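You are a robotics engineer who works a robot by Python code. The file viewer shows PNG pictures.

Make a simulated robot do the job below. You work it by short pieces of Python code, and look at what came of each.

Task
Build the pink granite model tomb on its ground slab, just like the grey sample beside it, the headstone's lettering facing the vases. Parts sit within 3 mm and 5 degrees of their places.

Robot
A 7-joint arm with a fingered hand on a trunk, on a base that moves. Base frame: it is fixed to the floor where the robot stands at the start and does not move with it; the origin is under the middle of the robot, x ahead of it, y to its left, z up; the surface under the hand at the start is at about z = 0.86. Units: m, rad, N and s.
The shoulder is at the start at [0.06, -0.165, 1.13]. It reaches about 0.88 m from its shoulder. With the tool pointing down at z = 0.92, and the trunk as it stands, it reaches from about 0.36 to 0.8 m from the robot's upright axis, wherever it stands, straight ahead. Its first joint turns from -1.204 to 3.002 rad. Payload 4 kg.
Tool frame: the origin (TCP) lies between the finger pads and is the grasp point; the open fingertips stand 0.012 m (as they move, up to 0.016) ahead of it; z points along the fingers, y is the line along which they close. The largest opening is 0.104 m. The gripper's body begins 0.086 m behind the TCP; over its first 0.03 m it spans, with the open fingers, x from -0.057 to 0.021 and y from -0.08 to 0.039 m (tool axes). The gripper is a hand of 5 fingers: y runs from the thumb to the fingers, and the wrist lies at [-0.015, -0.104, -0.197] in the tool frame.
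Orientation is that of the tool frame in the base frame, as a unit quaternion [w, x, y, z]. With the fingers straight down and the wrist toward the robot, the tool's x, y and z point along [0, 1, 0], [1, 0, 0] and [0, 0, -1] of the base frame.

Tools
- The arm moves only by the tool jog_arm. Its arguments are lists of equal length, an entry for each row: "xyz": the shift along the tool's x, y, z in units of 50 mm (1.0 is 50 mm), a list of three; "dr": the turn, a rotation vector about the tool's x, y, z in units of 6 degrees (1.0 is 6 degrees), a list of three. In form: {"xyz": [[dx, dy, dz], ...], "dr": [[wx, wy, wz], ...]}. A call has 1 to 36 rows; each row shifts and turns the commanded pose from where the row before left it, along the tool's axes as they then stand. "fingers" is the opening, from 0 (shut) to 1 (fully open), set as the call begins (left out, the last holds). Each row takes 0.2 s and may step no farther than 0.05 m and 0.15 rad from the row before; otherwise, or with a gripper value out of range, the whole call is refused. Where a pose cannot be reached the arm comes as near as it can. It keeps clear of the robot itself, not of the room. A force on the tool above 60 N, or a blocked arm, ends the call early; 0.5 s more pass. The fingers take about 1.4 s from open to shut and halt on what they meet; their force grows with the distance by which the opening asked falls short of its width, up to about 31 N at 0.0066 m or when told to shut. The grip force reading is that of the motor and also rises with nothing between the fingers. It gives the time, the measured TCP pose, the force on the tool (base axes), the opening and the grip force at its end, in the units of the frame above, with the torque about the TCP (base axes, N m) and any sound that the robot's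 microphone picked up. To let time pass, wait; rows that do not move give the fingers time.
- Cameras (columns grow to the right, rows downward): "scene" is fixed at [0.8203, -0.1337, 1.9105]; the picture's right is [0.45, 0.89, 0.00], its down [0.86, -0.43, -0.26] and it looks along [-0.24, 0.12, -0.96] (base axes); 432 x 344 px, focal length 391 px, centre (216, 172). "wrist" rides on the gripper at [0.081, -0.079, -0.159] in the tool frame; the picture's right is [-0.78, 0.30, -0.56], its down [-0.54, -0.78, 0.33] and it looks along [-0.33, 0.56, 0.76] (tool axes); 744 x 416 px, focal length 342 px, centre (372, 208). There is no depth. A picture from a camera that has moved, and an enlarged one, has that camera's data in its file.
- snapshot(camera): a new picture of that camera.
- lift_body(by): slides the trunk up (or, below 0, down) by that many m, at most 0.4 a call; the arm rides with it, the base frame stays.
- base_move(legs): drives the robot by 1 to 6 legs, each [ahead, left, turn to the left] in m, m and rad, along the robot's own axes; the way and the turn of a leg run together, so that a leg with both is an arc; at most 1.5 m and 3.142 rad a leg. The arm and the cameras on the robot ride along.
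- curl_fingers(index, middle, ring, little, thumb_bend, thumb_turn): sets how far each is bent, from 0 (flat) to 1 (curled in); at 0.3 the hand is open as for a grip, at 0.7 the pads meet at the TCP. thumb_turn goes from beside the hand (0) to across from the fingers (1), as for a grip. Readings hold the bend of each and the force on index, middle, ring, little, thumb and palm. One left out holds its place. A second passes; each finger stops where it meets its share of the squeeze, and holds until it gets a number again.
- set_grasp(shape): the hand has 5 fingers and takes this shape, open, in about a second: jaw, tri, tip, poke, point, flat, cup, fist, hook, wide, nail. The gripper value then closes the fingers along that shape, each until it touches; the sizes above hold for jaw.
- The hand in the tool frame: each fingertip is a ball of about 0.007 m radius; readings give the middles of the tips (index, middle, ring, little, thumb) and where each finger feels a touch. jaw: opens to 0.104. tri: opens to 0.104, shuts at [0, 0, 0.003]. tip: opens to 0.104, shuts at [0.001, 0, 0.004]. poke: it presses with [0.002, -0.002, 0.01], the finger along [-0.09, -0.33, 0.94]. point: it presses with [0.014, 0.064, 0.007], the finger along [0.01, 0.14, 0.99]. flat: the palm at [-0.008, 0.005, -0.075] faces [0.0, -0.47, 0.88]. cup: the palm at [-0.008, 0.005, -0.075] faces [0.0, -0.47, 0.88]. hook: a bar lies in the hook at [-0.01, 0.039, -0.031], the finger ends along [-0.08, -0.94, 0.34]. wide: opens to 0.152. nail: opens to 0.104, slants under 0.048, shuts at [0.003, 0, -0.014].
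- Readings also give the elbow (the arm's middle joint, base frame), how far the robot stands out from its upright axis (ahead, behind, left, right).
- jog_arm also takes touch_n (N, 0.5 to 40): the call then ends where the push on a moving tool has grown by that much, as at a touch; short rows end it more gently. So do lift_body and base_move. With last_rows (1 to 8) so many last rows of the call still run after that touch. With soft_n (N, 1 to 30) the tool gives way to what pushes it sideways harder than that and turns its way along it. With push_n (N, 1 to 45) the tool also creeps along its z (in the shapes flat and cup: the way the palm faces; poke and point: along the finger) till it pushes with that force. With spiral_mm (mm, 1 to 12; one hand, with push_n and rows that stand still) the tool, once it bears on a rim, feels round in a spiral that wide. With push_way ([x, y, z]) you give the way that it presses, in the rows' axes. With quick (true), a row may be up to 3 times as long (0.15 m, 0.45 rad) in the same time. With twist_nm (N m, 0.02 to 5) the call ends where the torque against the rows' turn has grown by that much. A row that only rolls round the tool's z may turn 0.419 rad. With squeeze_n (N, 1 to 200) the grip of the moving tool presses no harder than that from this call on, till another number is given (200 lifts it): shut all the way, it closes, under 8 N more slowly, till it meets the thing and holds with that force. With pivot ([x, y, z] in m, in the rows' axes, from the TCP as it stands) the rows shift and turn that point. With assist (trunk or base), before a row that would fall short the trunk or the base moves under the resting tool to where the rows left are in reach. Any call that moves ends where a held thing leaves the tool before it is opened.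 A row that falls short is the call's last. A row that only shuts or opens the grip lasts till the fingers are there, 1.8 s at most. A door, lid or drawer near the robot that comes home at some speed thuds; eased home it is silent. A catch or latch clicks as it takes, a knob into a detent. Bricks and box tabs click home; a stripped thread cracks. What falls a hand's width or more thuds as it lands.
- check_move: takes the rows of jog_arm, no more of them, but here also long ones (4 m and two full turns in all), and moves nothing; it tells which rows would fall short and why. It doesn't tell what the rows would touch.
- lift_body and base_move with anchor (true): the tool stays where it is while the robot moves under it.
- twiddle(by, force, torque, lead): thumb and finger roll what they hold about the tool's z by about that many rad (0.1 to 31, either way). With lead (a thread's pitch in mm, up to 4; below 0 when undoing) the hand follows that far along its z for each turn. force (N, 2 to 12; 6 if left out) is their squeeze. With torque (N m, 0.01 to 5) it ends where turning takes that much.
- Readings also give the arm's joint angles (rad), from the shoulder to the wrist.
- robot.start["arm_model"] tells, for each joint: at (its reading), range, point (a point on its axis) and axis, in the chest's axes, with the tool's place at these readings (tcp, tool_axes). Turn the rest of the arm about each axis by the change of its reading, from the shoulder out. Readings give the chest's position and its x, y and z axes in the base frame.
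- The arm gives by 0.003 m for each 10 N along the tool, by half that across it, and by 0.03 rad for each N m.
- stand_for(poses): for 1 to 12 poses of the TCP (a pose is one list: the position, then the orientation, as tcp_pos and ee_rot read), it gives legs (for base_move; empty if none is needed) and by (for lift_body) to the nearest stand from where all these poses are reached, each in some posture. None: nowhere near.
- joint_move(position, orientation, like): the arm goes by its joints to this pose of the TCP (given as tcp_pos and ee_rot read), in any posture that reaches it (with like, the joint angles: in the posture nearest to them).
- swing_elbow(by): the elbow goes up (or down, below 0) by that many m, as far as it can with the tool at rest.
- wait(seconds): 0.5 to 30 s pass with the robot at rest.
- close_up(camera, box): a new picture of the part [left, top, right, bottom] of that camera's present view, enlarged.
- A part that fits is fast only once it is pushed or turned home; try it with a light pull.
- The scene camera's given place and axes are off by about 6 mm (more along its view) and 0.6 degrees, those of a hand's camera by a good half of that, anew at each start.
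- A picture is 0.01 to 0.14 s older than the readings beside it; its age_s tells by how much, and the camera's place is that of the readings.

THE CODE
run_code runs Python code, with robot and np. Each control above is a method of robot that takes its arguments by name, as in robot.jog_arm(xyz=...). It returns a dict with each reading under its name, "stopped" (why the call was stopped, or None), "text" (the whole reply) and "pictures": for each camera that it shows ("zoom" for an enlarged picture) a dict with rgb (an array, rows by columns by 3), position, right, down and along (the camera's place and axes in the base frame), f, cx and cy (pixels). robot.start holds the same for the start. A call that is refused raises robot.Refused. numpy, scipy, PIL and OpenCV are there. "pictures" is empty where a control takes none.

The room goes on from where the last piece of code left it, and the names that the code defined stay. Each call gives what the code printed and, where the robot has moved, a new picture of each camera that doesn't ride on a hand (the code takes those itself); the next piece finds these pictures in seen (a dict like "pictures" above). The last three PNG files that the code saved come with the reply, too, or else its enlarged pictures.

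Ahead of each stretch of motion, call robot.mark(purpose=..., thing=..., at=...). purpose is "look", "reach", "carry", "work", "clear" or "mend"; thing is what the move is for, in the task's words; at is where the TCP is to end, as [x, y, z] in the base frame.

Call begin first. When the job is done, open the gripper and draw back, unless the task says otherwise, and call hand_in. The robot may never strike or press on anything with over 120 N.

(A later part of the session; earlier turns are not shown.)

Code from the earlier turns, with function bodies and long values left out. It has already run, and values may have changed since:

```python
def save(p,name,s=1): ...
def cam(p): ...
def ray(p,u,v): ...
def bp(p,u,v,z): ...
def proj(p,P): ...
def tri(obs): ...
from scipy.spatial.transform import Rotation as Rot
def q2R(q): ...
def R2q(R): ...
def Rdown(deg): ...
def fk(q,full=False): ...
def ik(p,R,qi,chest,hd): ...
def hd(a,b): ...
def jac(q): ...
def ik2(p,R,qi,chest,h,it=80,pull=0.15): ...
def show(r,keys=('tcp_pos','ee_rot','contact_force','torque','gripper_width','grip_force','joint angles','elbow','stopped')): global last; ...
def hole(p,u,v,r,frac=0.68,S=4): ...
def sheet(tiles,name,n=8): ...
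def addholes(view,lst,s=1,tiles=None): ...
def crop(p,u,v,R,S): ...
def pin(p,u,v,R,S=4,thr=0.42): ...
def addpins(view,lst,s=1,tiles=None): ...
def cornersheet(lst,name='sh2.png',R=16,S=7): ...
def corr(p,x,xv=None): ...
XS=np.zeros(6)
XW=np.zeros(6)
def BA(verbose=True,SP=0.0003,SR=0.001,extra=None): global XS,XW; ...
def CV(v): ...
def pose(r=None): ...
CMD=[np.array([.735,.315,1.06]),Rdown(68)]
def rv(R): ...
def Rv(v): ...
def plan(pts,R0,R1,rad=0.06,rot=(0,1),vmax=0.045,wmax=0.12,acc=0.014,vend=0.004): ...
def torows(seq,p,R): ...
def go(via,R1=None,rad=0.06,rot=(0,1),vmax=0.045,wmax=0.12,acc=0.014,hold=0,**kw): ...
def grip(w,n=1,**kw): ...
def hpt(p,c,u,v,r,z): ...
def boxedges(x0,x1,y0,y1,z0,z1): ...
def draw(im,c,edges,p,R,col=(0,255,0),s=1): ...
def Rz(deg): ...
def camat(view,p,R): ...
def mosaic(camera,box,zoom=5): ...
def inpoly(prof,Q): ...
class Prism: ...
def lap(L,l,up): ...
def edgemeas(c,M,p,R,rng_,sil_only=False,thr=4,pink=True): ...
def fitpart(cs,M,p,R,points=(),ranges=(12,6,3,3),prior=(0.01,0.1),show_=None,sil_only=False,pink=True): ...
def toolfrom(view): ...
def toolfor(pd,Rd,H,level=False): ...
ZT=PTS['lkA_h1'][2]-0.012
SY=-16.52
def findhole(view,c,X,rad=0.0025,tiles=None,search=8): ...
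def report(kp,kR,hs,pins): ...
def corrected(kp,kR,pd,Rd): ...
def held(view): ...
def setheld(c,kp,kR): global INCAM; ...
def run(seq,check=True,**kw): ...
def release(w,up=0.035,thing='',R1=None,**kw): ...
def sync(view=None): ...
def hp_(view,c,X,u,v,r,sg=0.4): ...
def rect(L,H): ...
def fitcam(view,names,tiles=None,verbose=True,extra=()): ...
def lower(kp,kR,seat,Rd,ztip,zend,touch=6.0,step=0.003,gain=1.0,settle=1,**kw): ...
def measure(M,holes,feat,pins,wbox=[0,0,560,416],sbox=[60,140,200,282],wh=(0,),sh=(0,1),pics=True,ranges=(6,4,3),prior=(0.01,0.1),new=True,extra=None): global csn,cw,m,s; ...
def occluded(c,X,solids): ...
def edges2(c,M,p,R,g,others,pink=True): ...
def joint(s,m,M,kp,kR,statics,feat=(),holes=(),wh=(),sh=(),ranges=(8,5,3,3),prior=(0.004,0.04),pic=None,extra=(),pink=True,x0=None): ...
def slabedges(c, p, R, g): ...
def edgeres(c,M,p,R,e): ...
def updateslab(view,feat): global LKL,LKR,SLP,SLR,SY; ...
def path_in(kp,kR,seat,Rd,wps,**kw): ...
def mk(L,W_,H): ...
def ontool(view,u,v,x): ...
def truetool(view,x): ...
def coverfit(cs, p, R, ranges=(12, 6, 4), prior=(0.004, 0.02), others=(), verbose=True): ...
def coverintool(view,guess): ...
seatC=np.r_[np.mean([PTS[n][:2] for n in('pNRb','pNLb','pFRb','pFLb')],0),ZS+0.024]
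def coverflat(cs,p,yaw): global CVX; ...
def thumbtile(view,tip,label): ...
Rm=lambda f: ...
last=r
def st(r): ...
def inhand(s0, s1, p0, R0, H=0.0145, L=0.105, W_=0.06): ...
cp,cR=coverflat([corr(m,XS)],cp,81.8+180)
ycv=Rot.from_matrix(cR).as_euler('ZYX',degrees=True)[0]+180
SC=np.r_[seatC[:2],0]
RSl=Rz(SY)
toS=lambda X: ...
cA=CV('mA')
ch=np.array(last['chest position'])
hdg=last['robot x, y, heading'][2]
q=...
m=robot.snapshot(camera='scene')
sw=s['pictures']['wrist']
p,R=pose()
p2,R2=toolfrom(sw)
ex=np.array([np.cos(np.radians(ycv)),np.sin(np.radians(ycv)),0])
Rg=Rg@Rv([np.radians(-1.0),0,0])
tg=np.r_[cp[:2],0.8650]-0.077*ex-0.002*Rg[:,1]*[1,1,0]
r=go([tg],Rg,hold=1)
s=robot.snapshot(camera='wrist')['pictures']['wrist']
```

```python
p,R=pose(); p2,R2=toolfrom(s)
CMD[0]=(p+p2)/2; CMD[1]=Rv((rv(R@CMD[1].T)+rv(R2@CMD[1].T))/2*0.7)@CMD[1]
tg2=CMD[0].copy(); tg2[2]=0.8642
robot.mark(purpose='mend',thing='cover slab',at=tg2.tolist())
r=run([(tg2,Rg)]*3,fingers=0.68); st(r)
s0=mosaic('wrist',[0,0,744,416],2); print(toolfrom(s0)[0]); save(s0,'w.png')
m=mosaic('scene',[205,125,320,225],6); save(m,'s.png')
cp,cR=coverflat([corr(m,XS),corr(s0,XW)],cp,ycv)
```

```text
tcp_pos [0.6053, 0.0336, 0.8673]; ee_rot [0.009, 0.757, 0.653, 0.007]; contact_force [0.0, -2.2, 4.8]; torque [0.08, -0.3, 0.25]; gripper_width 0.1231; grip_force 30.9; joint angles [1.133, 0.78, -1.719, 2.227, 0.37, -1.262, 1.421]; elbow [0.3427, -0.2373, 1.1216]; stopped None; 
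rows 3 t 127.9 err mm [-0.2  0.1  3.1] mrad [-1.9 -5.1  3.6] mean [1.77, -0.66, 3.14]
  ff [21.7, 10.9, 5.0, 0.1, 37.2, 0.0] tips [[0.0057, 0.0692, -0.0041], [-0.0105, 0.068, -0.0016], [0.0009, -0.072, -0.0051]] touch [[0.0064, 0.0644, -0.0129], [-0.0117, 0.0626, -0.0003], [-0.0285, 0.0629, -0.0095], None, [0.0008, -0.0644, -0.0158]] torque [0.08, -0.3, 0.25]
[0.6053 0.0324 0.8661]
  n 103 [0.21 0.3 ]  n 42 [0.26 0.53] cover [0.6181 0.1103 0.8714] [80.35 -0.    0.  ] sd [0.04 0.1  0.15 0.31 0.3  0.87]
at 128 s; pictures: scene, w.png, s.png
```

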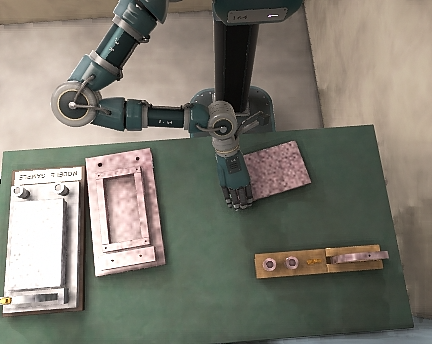

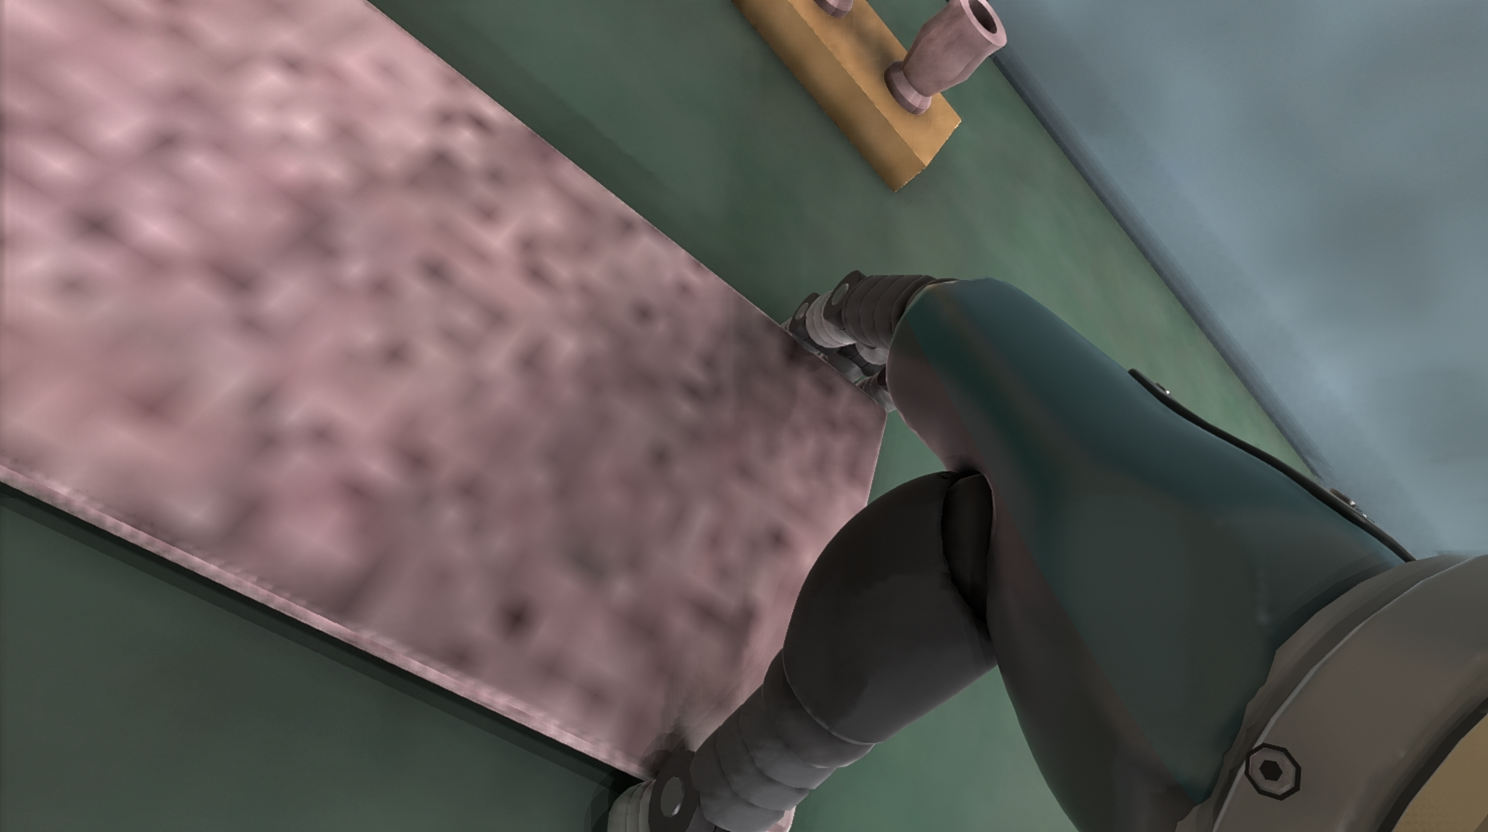

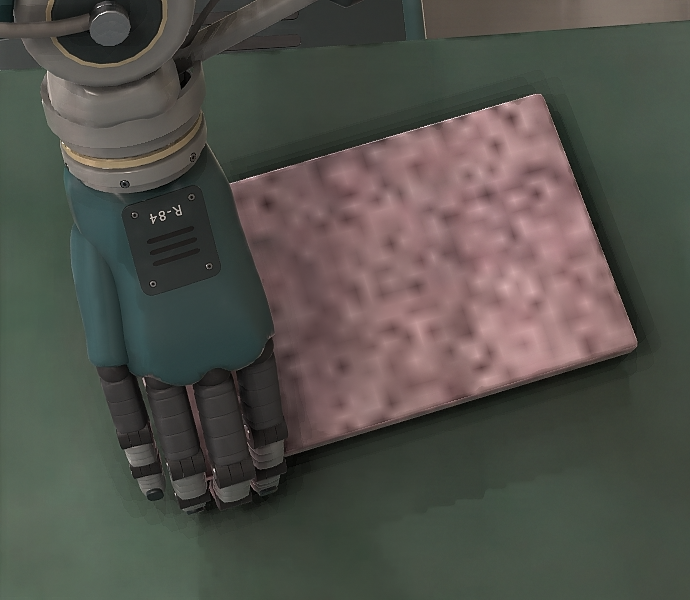

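```python
ZTR=0.860
ycv=np.degrees(np.arctan2(cR[1,0],cR[0,0]))
def RC(psi,th): return Rz(psi)@Rv([0,np.radians(th),0])
def ontable(th):
    t=np.radians(th); return ZTR+max(0.0865*np.sin(t),0.109*np.sin(t)-0.007*np.cos(t))
o0=np.r_[cp[:2],ZTR]; HC=(RC(ycv,0).T@(CMD[0]-o0),RC(ycv,0).T@CMD[1]); print(HC)
def handat(o,psi,th): return o+RC(psi,th)@HC[0],RC(psi,th)@HC[1]
piv=o0+RC(ycv,0)@[0.0865,0,0]
seq=[handat(piv-RC(ycv,t)@[0.0865,0,0],ycv,t) for t in (0.7,2,3.6,5,6,6,6)]
robot.mark(purpose='carry',thing='cover slab',at=seq[-1][0].tolist())
r=run(seq); st(r)
s1=mosaic('wrist',[0,0,744,416],2); print(toolfrom(s1)[0]); save(s1,'w.png')
x=inhand(s0,s1,cp,cR)
m=mosaic('scene',[205,125,320,225],6); save(m,'s.png')
```

```text
(array([-0.0779, -0.0004,  0.0042]), array([[ 0.9998,  0.0175,  0.0003],
       [ 0.0175, -0.9997, -0.0174],
       [ 0.    ,  0.0175, -0.9998]]))
tcp_pos [0.6095, 0.0372, 0.8877]; ee_rot [0.033, 0.757, 0.651, -0.041]; contact_force [8.3, -3.3, 14.1]; torque [0.14, 1.02, -0.1]; gripper_width 0.0878; grip_force 3.4; joint angles [1.213, 0.702, -1.719, 2.244, 0.457, -1.426, 1.395]; elbow [0.3712, -0.2286, 1.1338]; stopped None; 
rows 7 t 129.8 err mm [3.8 2.4 6.3] mrad [ 2.3 18.8 -1.3] mean [7.51, -2.99, 14.05]
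  ff [4.5, 1.8, 0.0, 0.0, 16.0, 0.0] tips [[0.0052, 0.0523, 0.0038], [-0.0102, 0.0518, 0.0038], [-0.0031, -0.0561, 0.0011]] touch [[0.0049, 0.047, 0.0021], [-0.0115, 0.0473, 0.0052], None, None, [-0.0016, -0.0606, 0.008]] torque [0.14, 1.02, -0.1]
[0.6084 0.0353 0.8879]
n 7921 rms before/after 13.85 13.6 shift mm [ 1.45 -1.84 -0.4 ] turn deg [ 0.28 -0.03 -0.19]
at 130 s; pictures: scene, w.png, s.png
```

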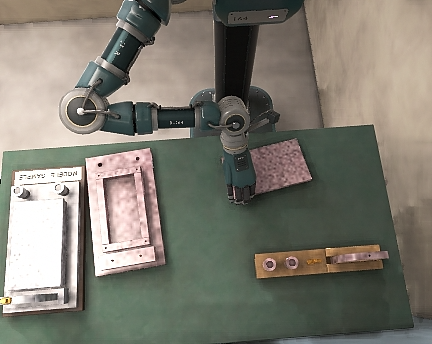

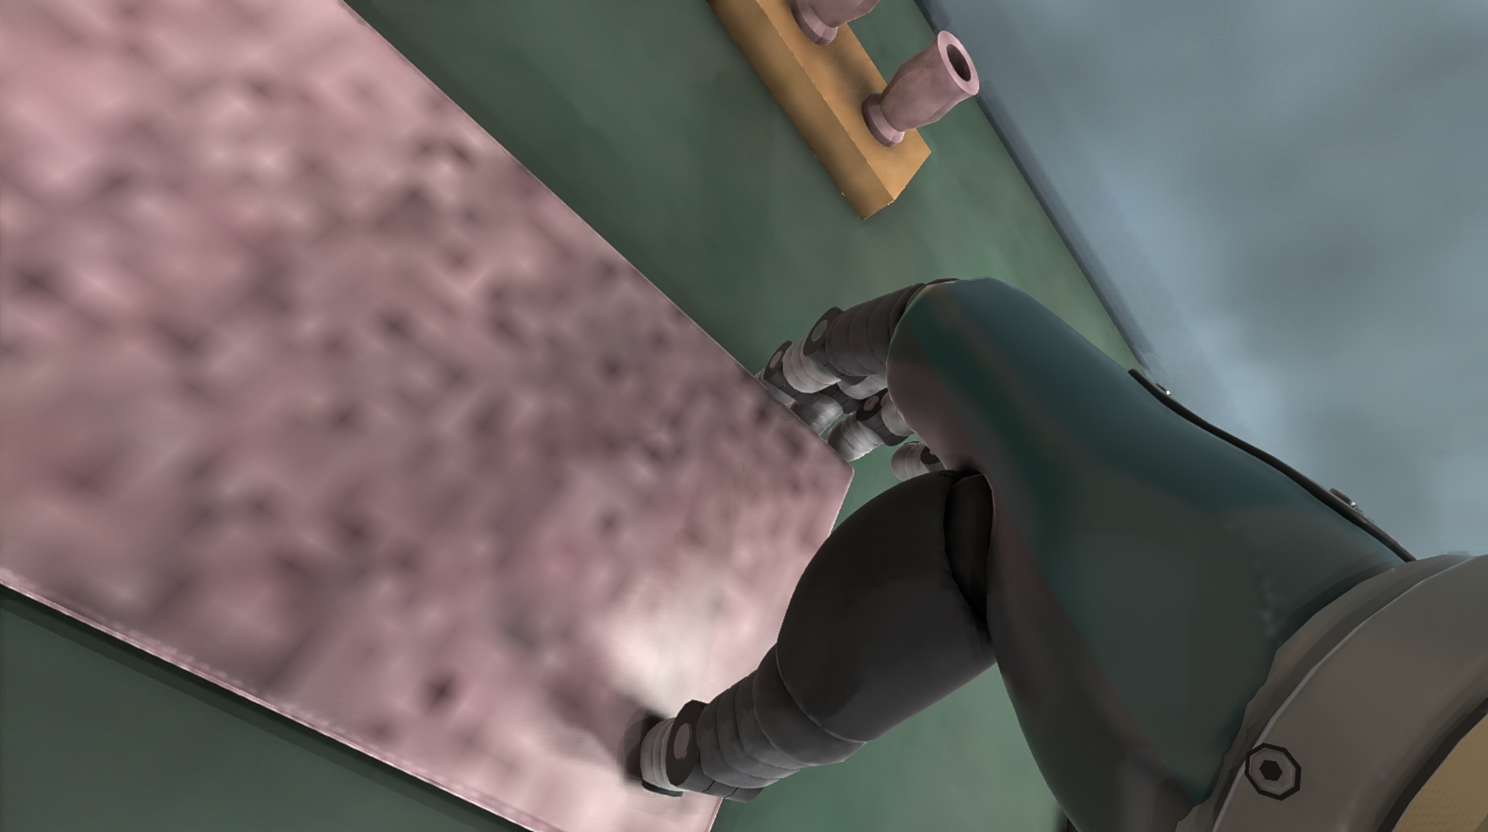

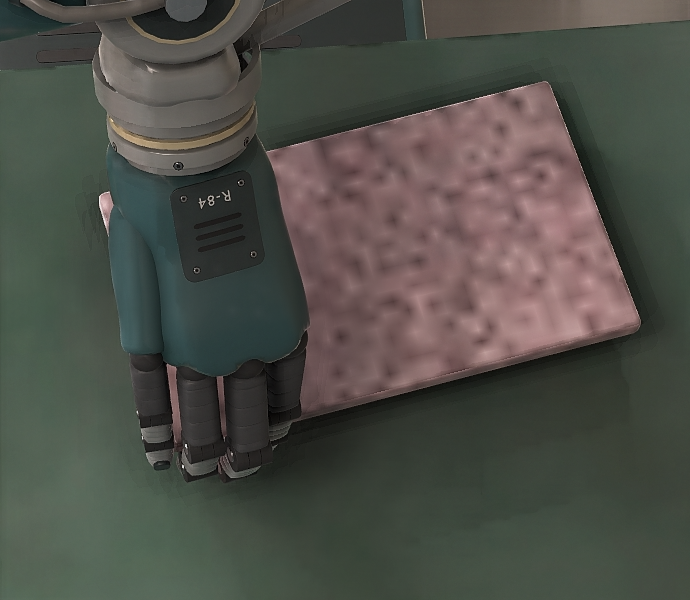

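```python
cS,cW=corr(m,XS),corr(s1,XW)
p0=cp+[-0.012,0.003,0]
pf,Rf=coverflat([cS],p0,ycv+2)
pa,Ra=coverfit([cS,cW],pf,Rf,ranges=(16,10,6,4),prior=(0.006,0.08))
pb,Rb=coverfit([cS],pf,Rf,ranges=(10,6,4),prior=(0.006,0.08))
p,R=pose()
for nm,(pp,RR) in dict(flat=(pf,Rf),both=(pa,Ra)).items():
    print(nm,[ (RR.T@(p+[0,0,0.002]+R@np.array(t)-pp)*1000).round(1) for t in last['touch'] if t is not None])
    print('  corner z',[(pp+RR@[x,y,0])[2].round(4) for x,y in((.109,.064),(.109,-.064),(-.109,.064),(-.109,-.064))])
sc=corr(seen['scene'],XS)
print([bp(sc,u,v,ZT).round(3) for u,v in((3,151),(373,125),(413,326))],[toS(bp(sc,u,v,ZT)).round(3) for u,v in((3,151),(150,141),(260,133),(373,125),(413,326))])
z=robot.close_up(camera='wrist',box=[250,130,500,416])['pictures']['zoom']; save(z,'z.png',2)
print(robot.start['arm_model'])
```

```text
n 60 [0.23 1.55] cover [0.6069 0.1179 0.87  ] [78.36  0.   -0.  ] sd [0.12 0.28 0.1  0.3  0.3  2.31]
  n 97 [0.32 0.77]  n 34 [0.38 0.85] cover [0.6094 0.1164 0.874 ] [78.21  1.17 -6.51] sd [0.05 0.24 0.3  5.03 4.3  1.73]
  n 104 [0.16 0.33] cover [0.6076 0.1209 0.8626] [78.81  2.26 -4.36] sd [0.49 0.89 2.54 9.65 9.26 2.58]
flat [array([-71.4, -65.5,  16.9]), array([-88. , -66.6,  15.6]), array([-84.2,  41.6,  12.1])]
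  corner z [np.float64(0.87), np.float64(0.87), np.float64(0.87), np.float64(0.87)]
both [array([-70.5, -63.9,   4.3]), array([-87. , -64.9,   2.4]), array([-83.4,  43.1,  11.4])]
  corner z [np.float64(0.8645), np.float64(0.8791), np.float64(0.869), np.float64(0.8835)]
[array([ 0.228, -0.518,  0.863]), array([0.63 , 0.457, 0.863]), array([1.129, 0.253, 0.863])] [array([-0.227, -0.322,  0.863]), array([-0.185,  0.092,  0.863]), array([-0.155,  0.404,  0.863]), array([-0.123,  0.728,  0.863]), array([0.414, 0.676, 0.863])]
{'at': [1.55456, 0.71541, -1.05575, 1.6825, -2.04937, 1.65928, -2.3267], 'range': [[-1.15192, 2.96706], [-0.40143, 2.56563], [-2.56563, 2.56563], [0.03491, 2.51327], [-2.86234, 2.86234], [-2.00713, 2.00713], [-3.00197, 3.00197]], 'point': [[0.0567, -0.0921, 0.0003], [0.0567, -0.1621, 0.0005], [0.1337, -0.229, -0.0004], [0.3249, -0.372, 0.0073], [0.3913, -0.3091, 0.0575], [0.4979, -0.1509, 0.1622], [0.5312, -0.151, 0.1184]], 'axis': [[0.0, -1.0, 0.0026], [-0.0133, -0.0026, -0.9999], [0.7547, -0.656, -0.0084], [-0.3115, -0.3695, 0.8755], [0.4897, 0.7271, 0.4811], [-0.5794, 0.6837, -0.4436], [0.6056, -0.003, -0.7958]], 'slides': [False, False, False, False, False, False, False], 'tcp': [0.6032, -0.1366, -0.0346], 'tool_axes': [[-0.0006, 1.0, -0.0042], [1.0, 0.0006, 0.0048], [0.0048, -0.0042, -1.0]]}
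at 130 s; pictures: z.png
```

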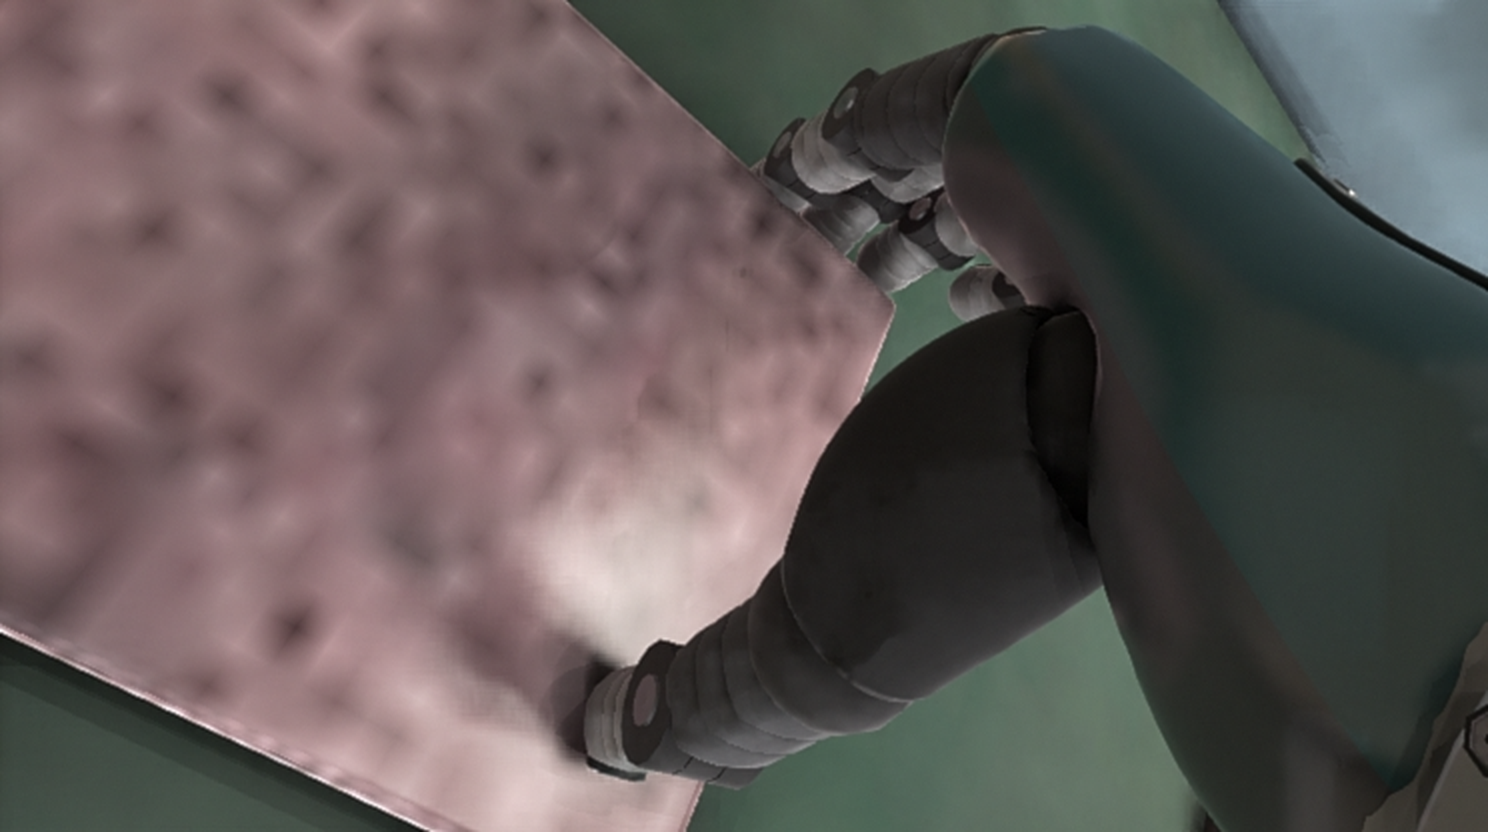

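```python
def wr(r):
    p,R=pose(r); F=np.array(r.get('mean force',r['contact_force'])); print('  F tool',(R.T@F).round(2),'T tool',(R.T@np.array(r['torque'])).round(3),'F base',F)
tc=np.array([-0.0016,-0.0606,0.008]); P0,R0=CMD[0].copy(),CMD[1].copy(); pv=P0+R0@tc
def about(dth,sh): 
    R=R0@Rv([np.radians(dth),0,0]); return pv+np.array(sh)-R@tc,R
print([(about(d,[0,0,0])[0]+about(d,[0,0,0])[1]@[0,0.047,0.003]).round(4) for d in(0,5)])
ey=R0[:,1]*[1,1,0]; ey/=np.linalg.norm(ey); up=np.array([0,0,1.])
seq=[about(1.5,up*0.0004),about(3.5,up*0.0008+ey*0.0005),about(5,up*0.0012+ey*0.001),about(5,up*0.0012+ey*0.004),about(5,up*0.0012+ey*0.007),about(5,up*0.0012+ey*0.010)]
seq+=[seq[-1]]*3
robot.mark(purpose='mend',thing='cover slab',at=seq[-1][0].tolist())
r=run(seq); st(r); wr(r)
s1=mosaic('wrist',[0,0,744,416],2); save(s1,'w.png'); m=mosaic('scene',[205,125,320,225],6); save(m,'s.png')
cS,cW=corr(m,XS),corr(s1,XW)
pf,Rf=coverflat([cS],pf,78.3); pa,Ra=coverfit([cS,cW],pf,Rf,ranges=(16,10,6,4),prior=(0.006,0.08))
p,R=pose(); print([ (Ra.T@(p+[0,0,0.002]+R@np.array(t)-pa)*1000).round(1) for t in last['touch'] if t is not None])
```

```text
[array([0.6522, 0.0275, 0.8791]), array([0.6522, 0.0265, 0.8698])]
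tcp_pos [0.6153, 0.0349, 0.8815]; ee_rot [0.0, 0.755, 0.652, -0.069]; contact_force [-1.9, -1.9, 4.9]; torque [0.03, 0.29, 0.07]; gripper_width 0.1053; grip_force 0.0; joint angles [1.227, 0.674, -1.693, 2.169, 0.586, -1.408, 1.333]; elbow [0.3806, -0.2247, 1.1347]; stopped stopped in row 8: the held thing left the tool; the commanded pose is now the measured one; 
rows 9 t 131.7 err mm [0.3 2.  4.2] mrad [ 3.1 18.6  7.4] mean [-2.09, -1.05, 7.08]
  ff [0.1, 0.1, 0.1, 0.1, 4.9, 0.1] tips [[0.0061, 0.0586, 0.0036], [-0.0116, 0.0578, 0.0042], [-0.0012, -0.0612, 0.0013]] touch [None, None, None, None, [0.0, -0.061, 0.0072]] torque [0.03, 0.29, 0.07]
  F tool [-2.06 -2.54 -6.7 ] T tool [ 0.282 -0.02  -0.099] F base [-2.09 -1.05  7.08]
  n 102 [0.09 0.19] cover [0.6086 0.115  0.87  ] [76.96 -0.    0.  ] sd [0.09 0.1  0.1  0.3  0.3  1.57]
  n 101 [0.08 0.14]  n 26 [0.06 0.1 ] cover [0.6087 0.1148 0.8706] [76.88 -0.09 -0.03] sd [0.04 0.16 0.29 4.04 5.6  1.48]
[array([-81.8,  36.6,  11.4])]
at 132 s; pictures: scene, w.png, s.png
```

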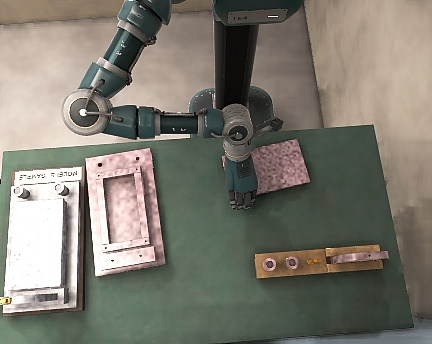

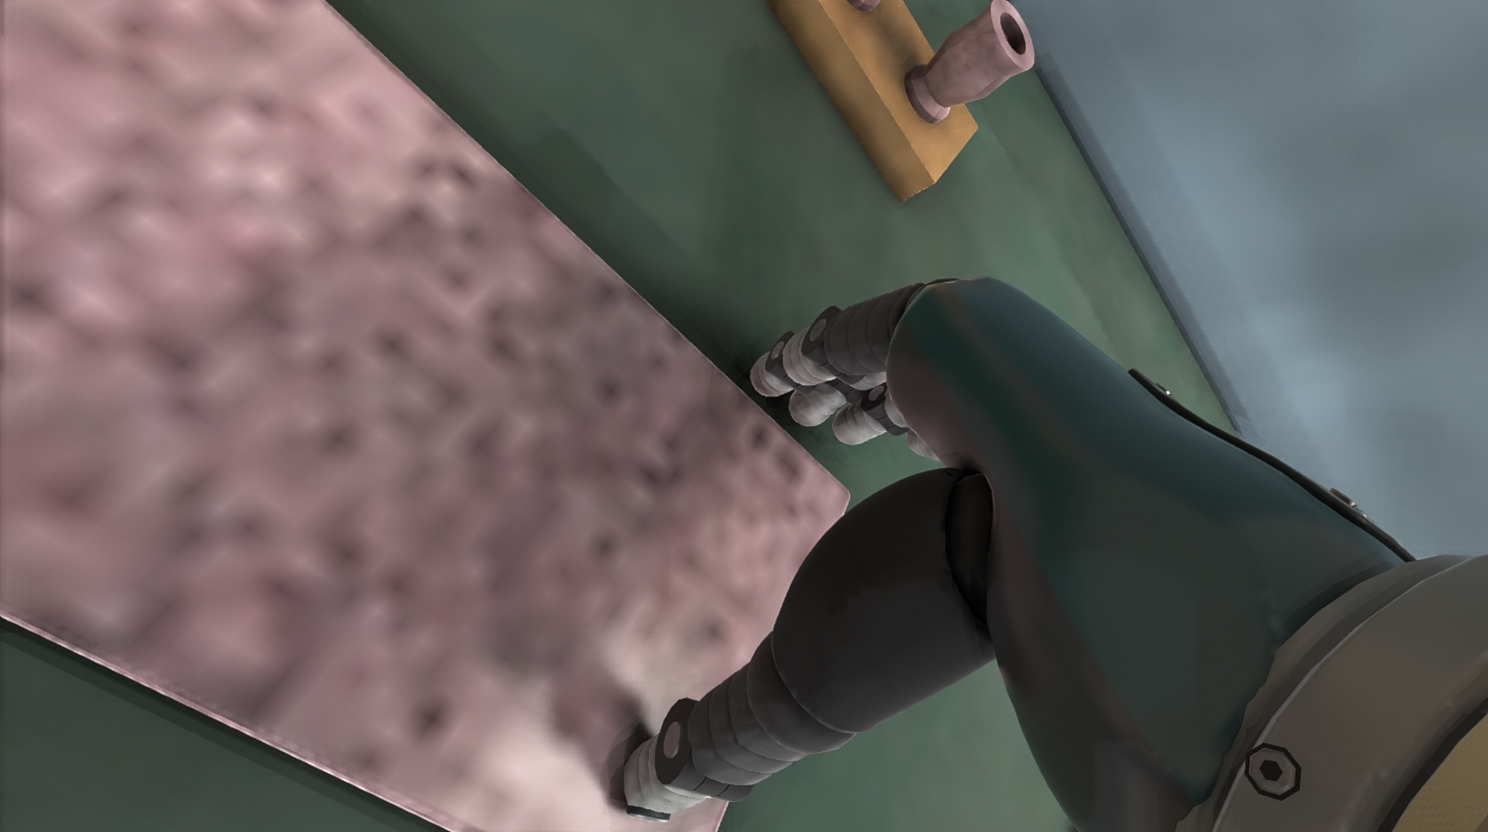

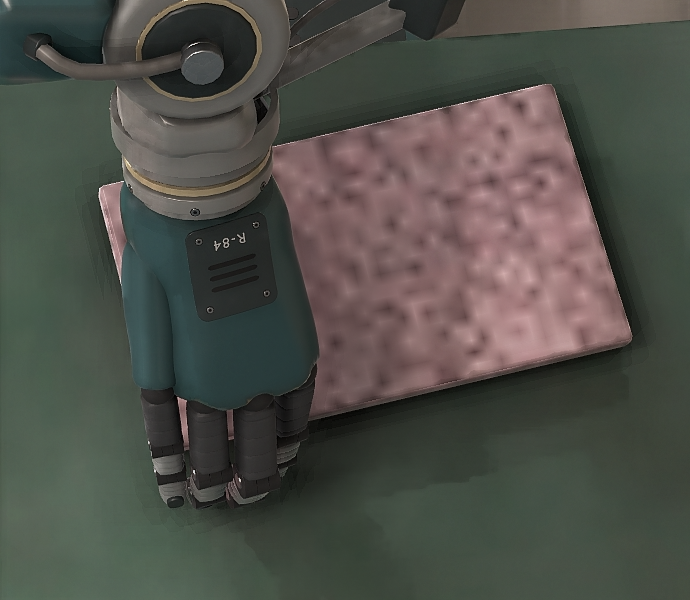

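```python
cp,cR=pf,Rf; ycv=np.degrees(np.arctan2(cR[1,0],cR[0,0]))
p,R=pose(); p2,R2=toolfrom(s1); CMD[0]=(p+p2)/2; CMD[1]=Rv(rv(R2@R.T)/2)@R
print(p,p2)
ex=cR[:,0].copy(); P0,R0=CMD[0].copy(),CMD[1].copy()
seq=[(P0+ex*d-up*z,R0) for d,z in((0.002,0.003),(0.007,0.0035),(0.013,0.0035),(0.019,0.0035),(0.025,0.0035))]; seq+=[seq[-1]]*3
robot.mark(purpose='mend',thing='cover slab',at=seq[-1][0].tolist())
r=run(seq); st(r); wr(r)
s1=mosaic('wrist',[0,0,744,416],2); save(s1,'w.png'); m=mosaic('scene',[205,125,320,225],6)
cS,cW=corr(m,XS),corr(s1,XW)
pf,Rf=coverflat([cS],pf,ycv)
p,R=pose(); print([ (Rf.T@(p+[0,0,0.002]+R@np.array(t)-pf)*1000).round(1) for t in last.get('touch',[]) if t is not None])
```

```text
[0.6153 0.0349 0.8815] [0.6141 0.0353 0.882 ]
tcp_pos [0.6207, 0.0576, 0.8815]; ee_rot [-0.002, 0.752, 0.655, -0.075]; contact_force [-1.6, -6.4, 13.7]; torque [0.09, 0.81, 0.38]; gripper_width 0.1046; grip_force 0.0; joint angles [1.216, 0.593, -1.679, 2.138, 0.599, -1.452, 1.344]; elbow [0.4005, -0.2073, 1.1245]; stopped None; 
rows 8 t 133.6 err mm [ 0.4 -1.8  3.3] mrad [-3.1 10.7  7.5] mean [-1.62, -6.12, 13.42]
  ff [0.1, 0.0, 0.0, 0.0, 13.8, 0.1] tips [[0.0061, 0.0586, 0.0036], [-0.0116, 0.0578, 0.0042], [-0.0008, -0.0604, 0.0018]] touch [None, None, None, None, [-0.0004, -0.0588, 0.0065]] torque [0.09, 0.81, 0.38]
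  F tool [ -7.72  -2.08 -12.5 ] T tool [ 0.768 -0.065 -0.463] F base [-1.62 -6.12 13.42]
  n 117 [0.14 0.26] cover [0.6086 0.115  0.87  ] [76.91 -0.    0.  ] sd [0.08 0.08 0.11 0.3  0.3  1.21]
[array([-59.3,  34.1,  13. ])]
at 134 s; pictures: scene, w.png
```

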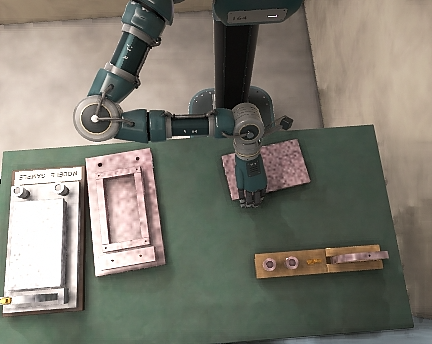

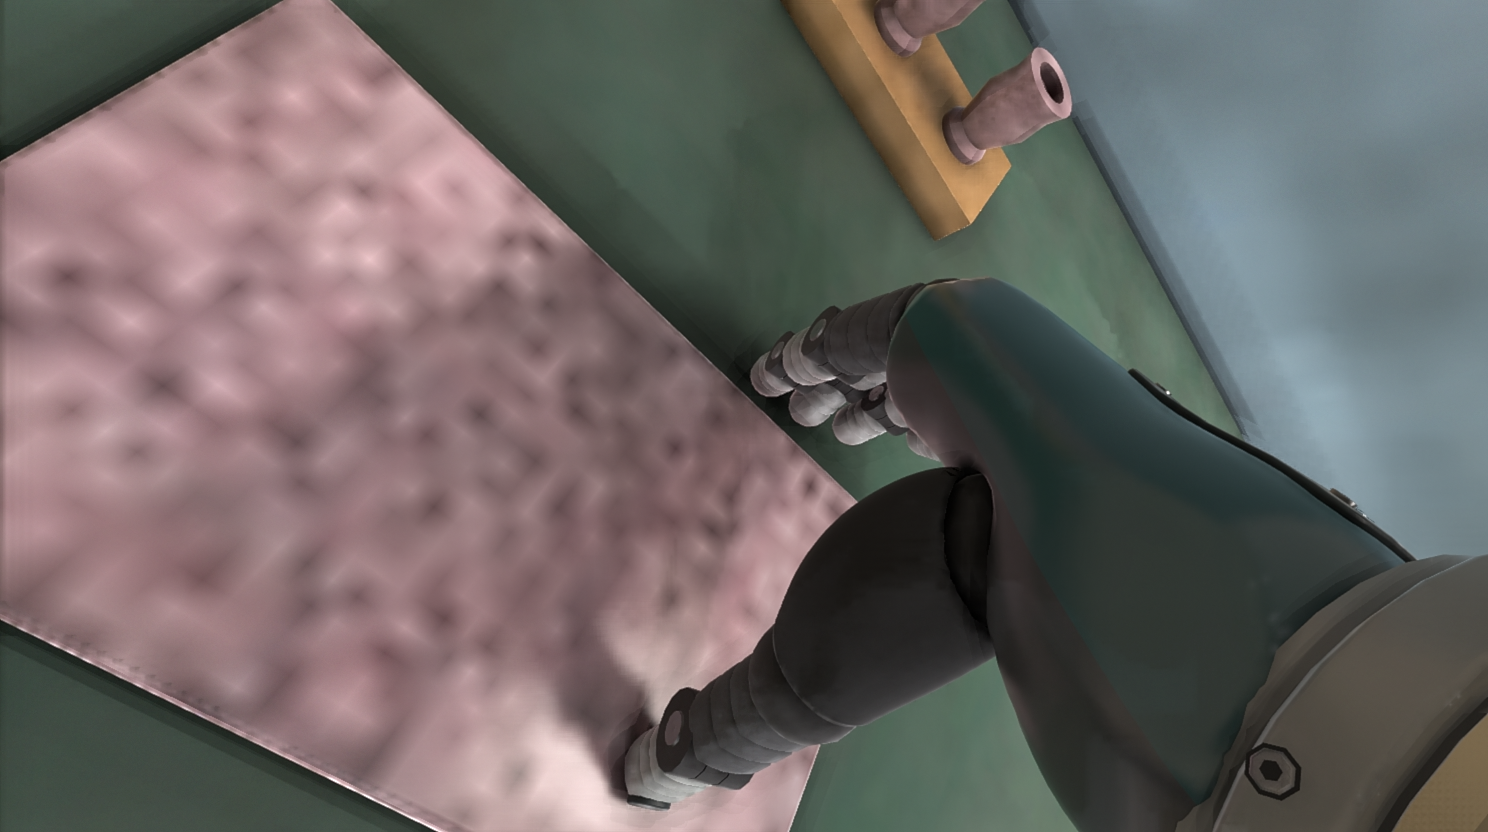

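```python
def S2W(a,b,z): return SC+RSl@np.array([a,b,0])+[0,0,z]
def pitched(yaw,psi): return Rdown(yaw)@Rv([np.radians(psi),0,0])
print(pitched(0,30).round(2))
def chk(poses):
    seq=[];p0,R0=CMD
    for p_,R_ in poses:
        n=max(1,int(np.ceil(max(np.linalg.norm(p_-p0)/0.12,np.linalg.norm(rv(R0.T@R_))/0.35))))
        seq+=[(p0+(p_-p0)*(i+1)/n,R0@Rv(rv(R0.T@R_)*(i+1)/n)) for i in range(n)]; p0,R0=p_,R_
    xyz,dr=torows(seq,*CMD); print(len(seq),robot.check_move(xyz=xyz,dr=dr)['text'])
for yaw,sg in((SY+90,1),(SY-90,-1)):
  for psi in(20,35,50):
    print(yaw,psi)
    chk([(np.r_[cp[:2]-[0.06,0],1.04],Rdown(ycv-90)),(S2W(0,-0.055*sg,1.04),Rdown(yaw)),(S2W(0,0.03*sg,0.985),pitched(yaw,psi*0.6)),(S2W(0,0.075*sg,0.91),pitched(yaw,psi)),(S2W(0,0.10*sg,0.905),pitched(yaw,psi))])
```

```text
[[ 0.    0.87 -0.5 ]
 [ 1.    0.    0.  ]
 [ 0.   -0.5  -0.87]]
73.22067124780165 20
10 would fall short: row 2, 3, 4, 5 (row 2: joint 4 at its end (1 is at the shoulder); short by 0.019 m and 0.017 rad; another posture of the arm reaches the last pose; with assist the robot looks for a place from which the rows are in reach)
fingertips at the last pose, as now bent (base frame): [[0.576, -0.126, 0.881], [0.592, -0.131, 0.88], [0.609, -0.134, 0.884], [0.624, -0.134, 0.902], [0.55, -0.233, 0.922]]
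73.22067124780165 35
11 would fall short: row 2, 3, 4, 5 (row 2: joint 4 at its end (1 is at the shoulder); short by 0.019 m and 0.017 rad; another posture of the arm reaches the last pose; with assist the robot looks for a place from which the rows are in reach)
fingertips at the last pose, as now bent (base frame): [[0.574, -0.133, 0.868], [0.59, -0.139, 0.867], [0.607, -0.141, 0.87], [0.624, -0.136, 0.887], [0.552, -0.226, 0.936]]
73.22067124780165 50
11 would fall short: row 2, 3, 4, 5 (row 2: joint 4 at its end (1 is at the shoulder); short by 0.019 m and 0.017 rad; another posture of the arm reaches the last pose; with assist the robot looks for a place from which the rows are in reach)
fingertips at the last pose, as now bent (base frame): [[0.571, -0.144, 0.857], [0.587, -0.149, 0.856], [0.604, -0.151, 0.858], [0.622, -0.143, 0.872], [0.555, -0.217, 0.947]]
-106.77932875219835 20
10 would fall short: row 2, 3, 4 (row 2: joint 4 at its end (1 is at the shoulder); short by 0.019 m and 0.017 rad; another posture of the arm reaches the last pose; with assist the robot looks for a place from which the rows are in reach)
fingertips at the last pose, as now bent (base frame): [[0.497, -0.423, 0.881], [0.481, -0.418, 0.88], [0.464, -0.415, 0.883], [0.448, -0.415, 0.902], [0.522, -0.316, 0.922]]
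-106.77932875219835 35
11 would fall short: row 2, 3, 4 (row 2: joint 4 at its end (1 is at the shoulder); short by 0.019 m and 0.017 rad; another posture of the arm reaches the last pose; with assist the robot looks for a place from which the rows are in reach)
fingertips at the last pose, as now bent (base frame): [[0.499, -0.416, 0.868], [0.483, -0.41, 0.867], [0.466, -0.408, 0.869], [0.449, -0.412, 0.886], [0.52, -0.322, 0.936]]
-106.77932875219835 50
11 would fall short: row 2, 3, 4 (row 2: joint 4 at its end (1 is at the shoulder); short by 0.019 m and 0.017 rad; another posture of the arm reaches the last pose; with assist the robot looks for a place from which the rows are in reach)
fingertips at the last pose, as now bent (base frame): [[0.503, -0.405, 0.857], [0.487, -0.4, 0.856], [0.469, -0.398, 0.858], [0.451, -0.406, 0.872], [0.517, -0.332, 0.947]]
at 134 s; pictures: scene
```

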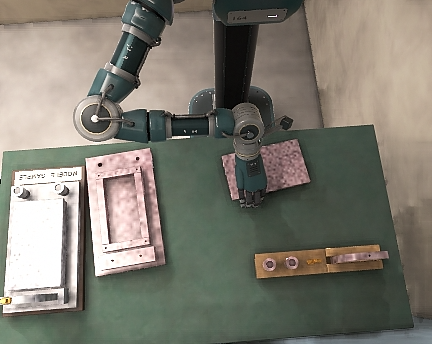

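```python
qc=np.array(last['joint angles']); chest=np.array(last['chest position']); hh=last['robot x, y, heading'][2]
def track(poses,dz=0,dxy=(0,0),dh=0,q=None,verbose=True):
    q=qc.copy() if q is None else q; p0,R0=CMD; out=[]
    for p_,R_ in poses:
        n=max(1,int(np.ceil(max(np.linalg.norm(p_-p0)/0.05,np.linalg.norm(rv(R0.T@R_))/0.2)))); em=0
        for i in range(n):
            q,e,el=ik2(p0+(p_-p0)*(i+1)/n,R0@Rv(rv(R0.T@R_)*(i+1)/n),q,chest+[dxy[0],dxy[1],dz],hh+dh,it=30,pull=0.05); em=max(em,e)
        p0,R0=p_,R_
        if verbose: print('   ',p_.round(3),q.round(2),'err',round(em,4),'elbow',el.round(2))
    return q
for dz in(0,0.1,0.16):
  for psi in(25,40):
    print('dz',dz,'psi',psi); yaw=SY+90
    track([(np.r_[cp[:2],0.885],Rdown(ycv-90)),(np.r_[cp[:2]-[0.06,0],0.98],Rdown(ycv-90)),(S2W(-0.04,0.2,1.04),Rdown(30)),(S2W(0,-0.055,1.03),Rdown(yaw)),(S2W(0,0.03,0.985),pitched(yaw,psi*0.6)),(S2W(0,0.075,0.91),pitched(yaw,psi)),(S2W(0,0.10,0.905),pitched(yaw,psi))],dz)
```

```text
dz 0 psi 25
    [0.609 0.115 0.885] [ 1.1   0.5  -1.65  2.21  0.41 -1.56  1.56] err 0.0 elbow [ 0.41 -0.18  1.09]
    [0.549 0.115 0.98 ] [ 1.33  0.52 -1.61  2.48  0.68 -1.77  1.72] err 0.0112 elbow [ 0.43 -0.2   1.16]
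    [ 0.557 -0.072  1.04 ] [ 1.48  1.3  -1.45  2.23  1.57 -0.97  0.  ] err 0.027 elbow [ 0.19 -0.28  1.22]
    [ 0.522 -0.327  1.03 ] [ 1.35  1.19 -1.25  1.17  2.1  -1.71 -1.64] err 0.0 elbow [ 0.22 -0.28  1.21]
    [ 0.547 -0.246  0.985] [ 1.31  1.18 -1.32  1.6   1.85 -1.48 -1.29] err 0.0 elbow [ 0.23 -0.28  1.2 ]
    [ 0.559 -0.203  0.91 ] [ 1.23  1.07 -1.42  1.71  1.58 -1.35 -1.07] err 0.0 elbow [ 0.26 -0.27  1.18]
    [ 0.567 -0.179  0.905] [ 1.22  1.03 -1.42  1.74  1.55 -1.34 -1.01] err 0.0 elbow [ 0.27 -0.27  1.17]
dz 0 psi 40
    [0.609 0.115 0.885] [ 1.1   0.5  -1.65  2.21  0.41 -1.56  1.56] err 0.0 elbow [ 0.41 -0.18  1.09]
    [0.549 0.115 0.98 ] [ 1.33  0.52 -1.61  2.48  0.68 -1.77  1.72] err 0.0112 elbow [ 0.43 -0.2   1.16]
    [ 0.557 -0.072  1.04 ] [ 1.48  1.3  -1.45  2.23  1.57 -0.97  0.  ] err 0.027 elbow [ 0.19 -0.28  1.22]
    [ 0.522 -0.327  1.03 ] [ 1.35  1.19 -1.25  1.17  2.1  -1.71 -1.64] err 0.0 elbow [ 0.22 -0.28  1.21]
    [ 0.547 -0.246  0.985] [ 1.36  1.15 -1.37  1.67  1.7  -1.5  -1.18] err 0.0 elbow [ 0.24 -0.28  1.2 ]
    [ 0.559 -0.203  0.91 ] [ 1.3   0.99 -1.53  1.78  1.35 -1.46 -0.87] err 0.0 elbow [ 0.29 -0.27  1.18]
    [ 0.567 -0.179  0.905] [ 1.3   0.94 -1.54  1.8   1.34 -1.46 -0.8 ] err 0.0 elbow [ 0.3  -0.26  1.17]
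dz 0.1 psi 25
    [0.609 0.115 0.885] [ 0.87  0.49 -1.68  2.01  0.17 -1.39  1.52] err 0.0 elbow [ 0.37 -0.16  1.13]
    [0.549 0.115 0.98 ] [ 0.87  0.57 -1.56  2.38  0.24 -1.7   1.48] err 0.0 elbow [ 0.36 -0.18  1.14]
    [ 0.557 -0.072  1.04 ] [ 1.18  1.27 -1.46  2.19  1.33 -0.78 -0.  ] err 0.0 elbow [ 0.19 -0.28  1.29]
    [ 0.522 -0.327  1.03 ] [ 1.1   1.14 -1.17  1.12  2.05 -1.58 -1.77] err 0.0 elbow [ 0.23 -0.27  1.27]
    [ 0.547 -0.246  0.985] [ 1.06  1.12 -1.25  1.52  1.75 -1.32 -1.38] err 0.0 elbow [ 0.23 -0.27  1.26]
    [ 0.559 -0.203  0.91 ] [ 0.99  0.99 -1.35  1.58  1.45 -1.21 -1.14] err 0.0 elbow [ 0.27 -0.26  1.22]
    [ 0.567 -0.179  0.905] [ 0.98  0.95 -1.35  1.6   1.41 -1.21 -1.08] err 0.0 elbow [ 0.28 -0.25  1.22]
dz 0.1 psi 40
    [0.609 0.115 0.885] [ 0.87  0.49 -1.68  2.01  0.17 -1.39  1.52] err 0.0 elbow [ 0.37 -0.16  1.13]
    [0.549 0.115 0.98 ] [ 0.87  0.57 -1.56  2.38  0.24 -1.7   1.48] err 0.0 elbow [ 0.36 -0.18  1.14]
    [ 0.557 -0.072  1.04 ] [ 1.18  1.27 -1.46  2.19  1.33 -0.78 -0.  ] err 0.0 elbow [ 0.19 -0.28  1.29]
    [ 0.522 -0.327  1.03 ] [ 1.1   1.14 -1.17  1.12  2.05 -1.58 -1.77] err 0.0 elbow [ 0.23 -0.27  1.27]
    [ 0.547 -0.246  0.985] [ 1.1   1.1  -1.3   1.6   1.58 -1.34 -1.23] err 0.0 elbow [ 0.24 -0.27  1.26]
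    [ 0.559 -0.203  0.91 ] [ 1.05  0.91 -1.46  1.64  1.18 -1.33 -0.91] err 0.0 elbow [ 0.29 -0.25  1.22]
    [ 0.567 -0.179  0.905] [ 1.04  0.86 -1.46  1.65  1.16 -1.34 -0.85] err 0.0 elbow [ 0.31 -0.25  1.21]
dz 0.16 psi 25
    [0.609 0.115 0.885] [ 0.76  0.47 -1.69  1.86  0.06 -1.27  1.52] err 0.0 elbow [ 0.36 -0.15  1.16]
    [0.549 0.115 0.98 ] [ 0.69  0.58 -1.54  2.25  0.07 -1.56  1.42] err 0.0 elbow [ 0.32 -0.17  1.16]
    [ 0.557 -0.072  1.04 ] [ 1.08  1.23 -1.53  2.11  1.2  -0.65  0.01] err 0.0 elbow [ 0.2  -0.27  1.33]
    [ 0.522 -0.327  1.03 ] [ 0.99  1.08 -1.16  1.02  2.04 -1.51 -1.86] err 0.0 elbow [ 0.24 -0.27  1.3 ]
    [ 0.547 -0.246  0.985] [ 0.94  1.06 -1.24  1.44  1.7  -1.24 -1.44] err 0.0 elbow [ 0.24 -0.26  1.29]
    [ 0.559 -0.203  0.91 ] [ 0.88  0.91 -1.34  1.45  1.4  -1.12 -1.21] err 0.0 elbow [ 0.27 -0.25  1.25]
    [ 0.567 -0.179  0.905] [ 0.87  0.88 -1.34  1.47  1.36 -1.13 -1.14] err 0.0 elbow [ 0.28 -0.24  1.25]
dz 0.16 psi 40
    [0.609 0.115 0.885] [ 0.76  0.47 -1.69  1.86  0.06 -1.27  1.52] err 0.0 elbow [ 0.36 -0.15  1.16]
    [0.549 0.115 0.98 ] [ 0.69  0.58 -1.54  2.25  0.07 -1.56  1.42] err 0.0 elbow [ 0.32 -0.17  1.16]
    [ 0.557 -0.072  1.04 ] [ 1.08  1.23 -1.53  2.11  1.2  -0.65  0.01] err 0.0 elbow [ 0.2  -0.27  1.33]
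    [ 0.522 -0.327  1.03 ] [ 0.99  1.08 -1.16  1.02  2.04 -1.51 -1.86] err 0.0 elbow [ 0.24 -0.27  1.3 ]
    [ 0.547 -0.246  0.985] [ 0.98  1.05 -1.29  1.52  1.52 -1.25 -1.28] err 0.0 elbow [ 0.25 -0.26  1.29]
    [ 0.559 -0.203  0.91 ] [ 0.93  0.84 -1.44  1.51  1.11 -1.24 -0.94] err 0.0 elbow [ 0.3  -0.24  1.25]
    [ 0.567 -0.179  0.905] [ 0.92  0.79 -1.44  1.52  1.08 -1.25 -0.89] err 0.0 elbow [ 0.31 -0.23  1.24]
at 134 s; pictures: none, as the robot has not moved
```

```python
cp,cR=pf,Rf; ycv=np.degrees(np.arctan2(cR[1,0],cR[0,0])); YW=ycv-90
EY=np.array([np.cos(np.radians(YW)),np.sin(np.radians(YW)),0]); EX=cR[:,0].copy()
Rg=pitched(YW,-2); tipT=np.array([0,-0.068,-0.003])
def at_thumb(d,h,R): return np.r_[cp[:2],ZTR+h]+EY*(-0.064+d)-R@tipT
tg=at_thumb(0.0075,0.028+0.012,Rg); print(tg,CMD[0])
robot.mark(purpose='mend',thing='cover slab',at=tg.tolist())
r=go([CMD[0]+[0,0,0.022],tg],Rg,rad=0.02,rot=(0.15,1),fingers=0.78); st(r)
r=robot.lift_body(by=0.1,anchor=True); show(r); st(r); print(r['chest position'])
s1=mosaic('wrist',[0,0,744,416],2); save(s1,'w.png'); m=mosaic('scene',[205,125,320,225],6)
cS,cW=corr(m,XS),corr(s1,XW)
pf,Rf=coverflat([cS],pf,ycv); pw,Rw=coverflat([cW],pf,ycv)
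p,R=pose(); p2,R2=toolfrom(s1); print(p,p2,CMD[0],rv(R@CMD[1].T),rv(R2@CMD[1].T))
for pp,RR,p_,R_ in((pf,Rf,p,R),(pw,Rw,p2,R2)): print([(RR.T@(p_+R_@np.array(t)-np.r_[pp[:2],ZTR])*1000).round(1) for t in last['fingertips']])
```

```text
[0.6199 0.1123 0.8994] [0.6203 0.0594 0.8782]
tcp_pos [0.6192, 0.1119, 0.897]; ee_rot [0.016, 0.786, 0.618, 0.013]; contact_force [-0.8, -0.2, -0.1]; torque [-0.01, 0.02, -0.02]; gripper_width 0.1197; grip_force 0.0; joint angles [1.148, 0.497, -1.674, 2.227, 0.403, -1.576, 1.59]; elbow [0.4191, -0.1839, 1.1027]; stopped None; 
rows 5 t 135.0 err mm [-0.7 -0.4 -2.4] mrad [-0.8 -6.3 -9.8] mean None
  ff [0.0, 0.0, 0.0, 0.0, 0.0, 0.0] tips [[0.0055, 0.0657, -0.0021], [-0.011, 0.0651, -0.0001], [0.0004, -0.0661, -0.0028]] touch None torque [-0.01, 0.02, -0.02]
tcp_pos [0.6194, 0.112, 0.8965]; ee_rot [0.016, 0.785, 0.619, 0.013]; contact_force [-0.9, -0.5, 0.1]; torque [0.01, 0.0, -0.04]; gripper_width 0.1198; grip_force 0.0; joint angles [1.011, 0.476, -1.808, 2.035, 0.19, -1.4, 1.648]; elbow [0.3991, -0.1691, 1.1595]; stopped None; 
  ff [0.0, 0.0, 0.0, 0.0, 0.1, 0.0] tips [[0.0055, 0.0657, -0.0021], [-0.011, 0.0651, -0.0001], [-0.0003, -0.0672, -0.0034]] touch None torque [0.01, 0.0, -0.04]
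[0.2253, 0.2324, 1.3302]
  n 115 [0.1  0.24] cover [0.6086 0.115  0.87  ] [76.92 -0.    0.  ] sd [0.08 0.08 0.1  0.3  0.3  1.04]
  n 81 [0.06 0.13] cover [0.6085 0.1152 0.8703] [76.78 -0.   -0.  ] sd [0.08 0.05 0.14 0.3  0.3  1.11]
[0.6194 0.112  0.8965] [0.6201 0.1125 0.8963] [0.6199 0.1123 0.8994] [-0.0009 -0.0063 -0.007 ] [ 0.0013 -0.0067 -0.0085]
[array([  4.6, -76.8,  41.3]), array([-11.9, -76.1,  39.3]), array([-28.4, -77.8,  43.5]), array([-43.3, -70.9,  60.5]), array([-0.3, 56.1, 37.1])]
[array([  5.1, -77.5,  41.1]), array([-11.4, -76.9,  39.1]), array([-27.9, -78.5,  43.3]), array([-42.8, -71.6,  60.2]), array([ 0.2, 55.4, 36.9])]
at 137 s; pictures: scene, w.png
```

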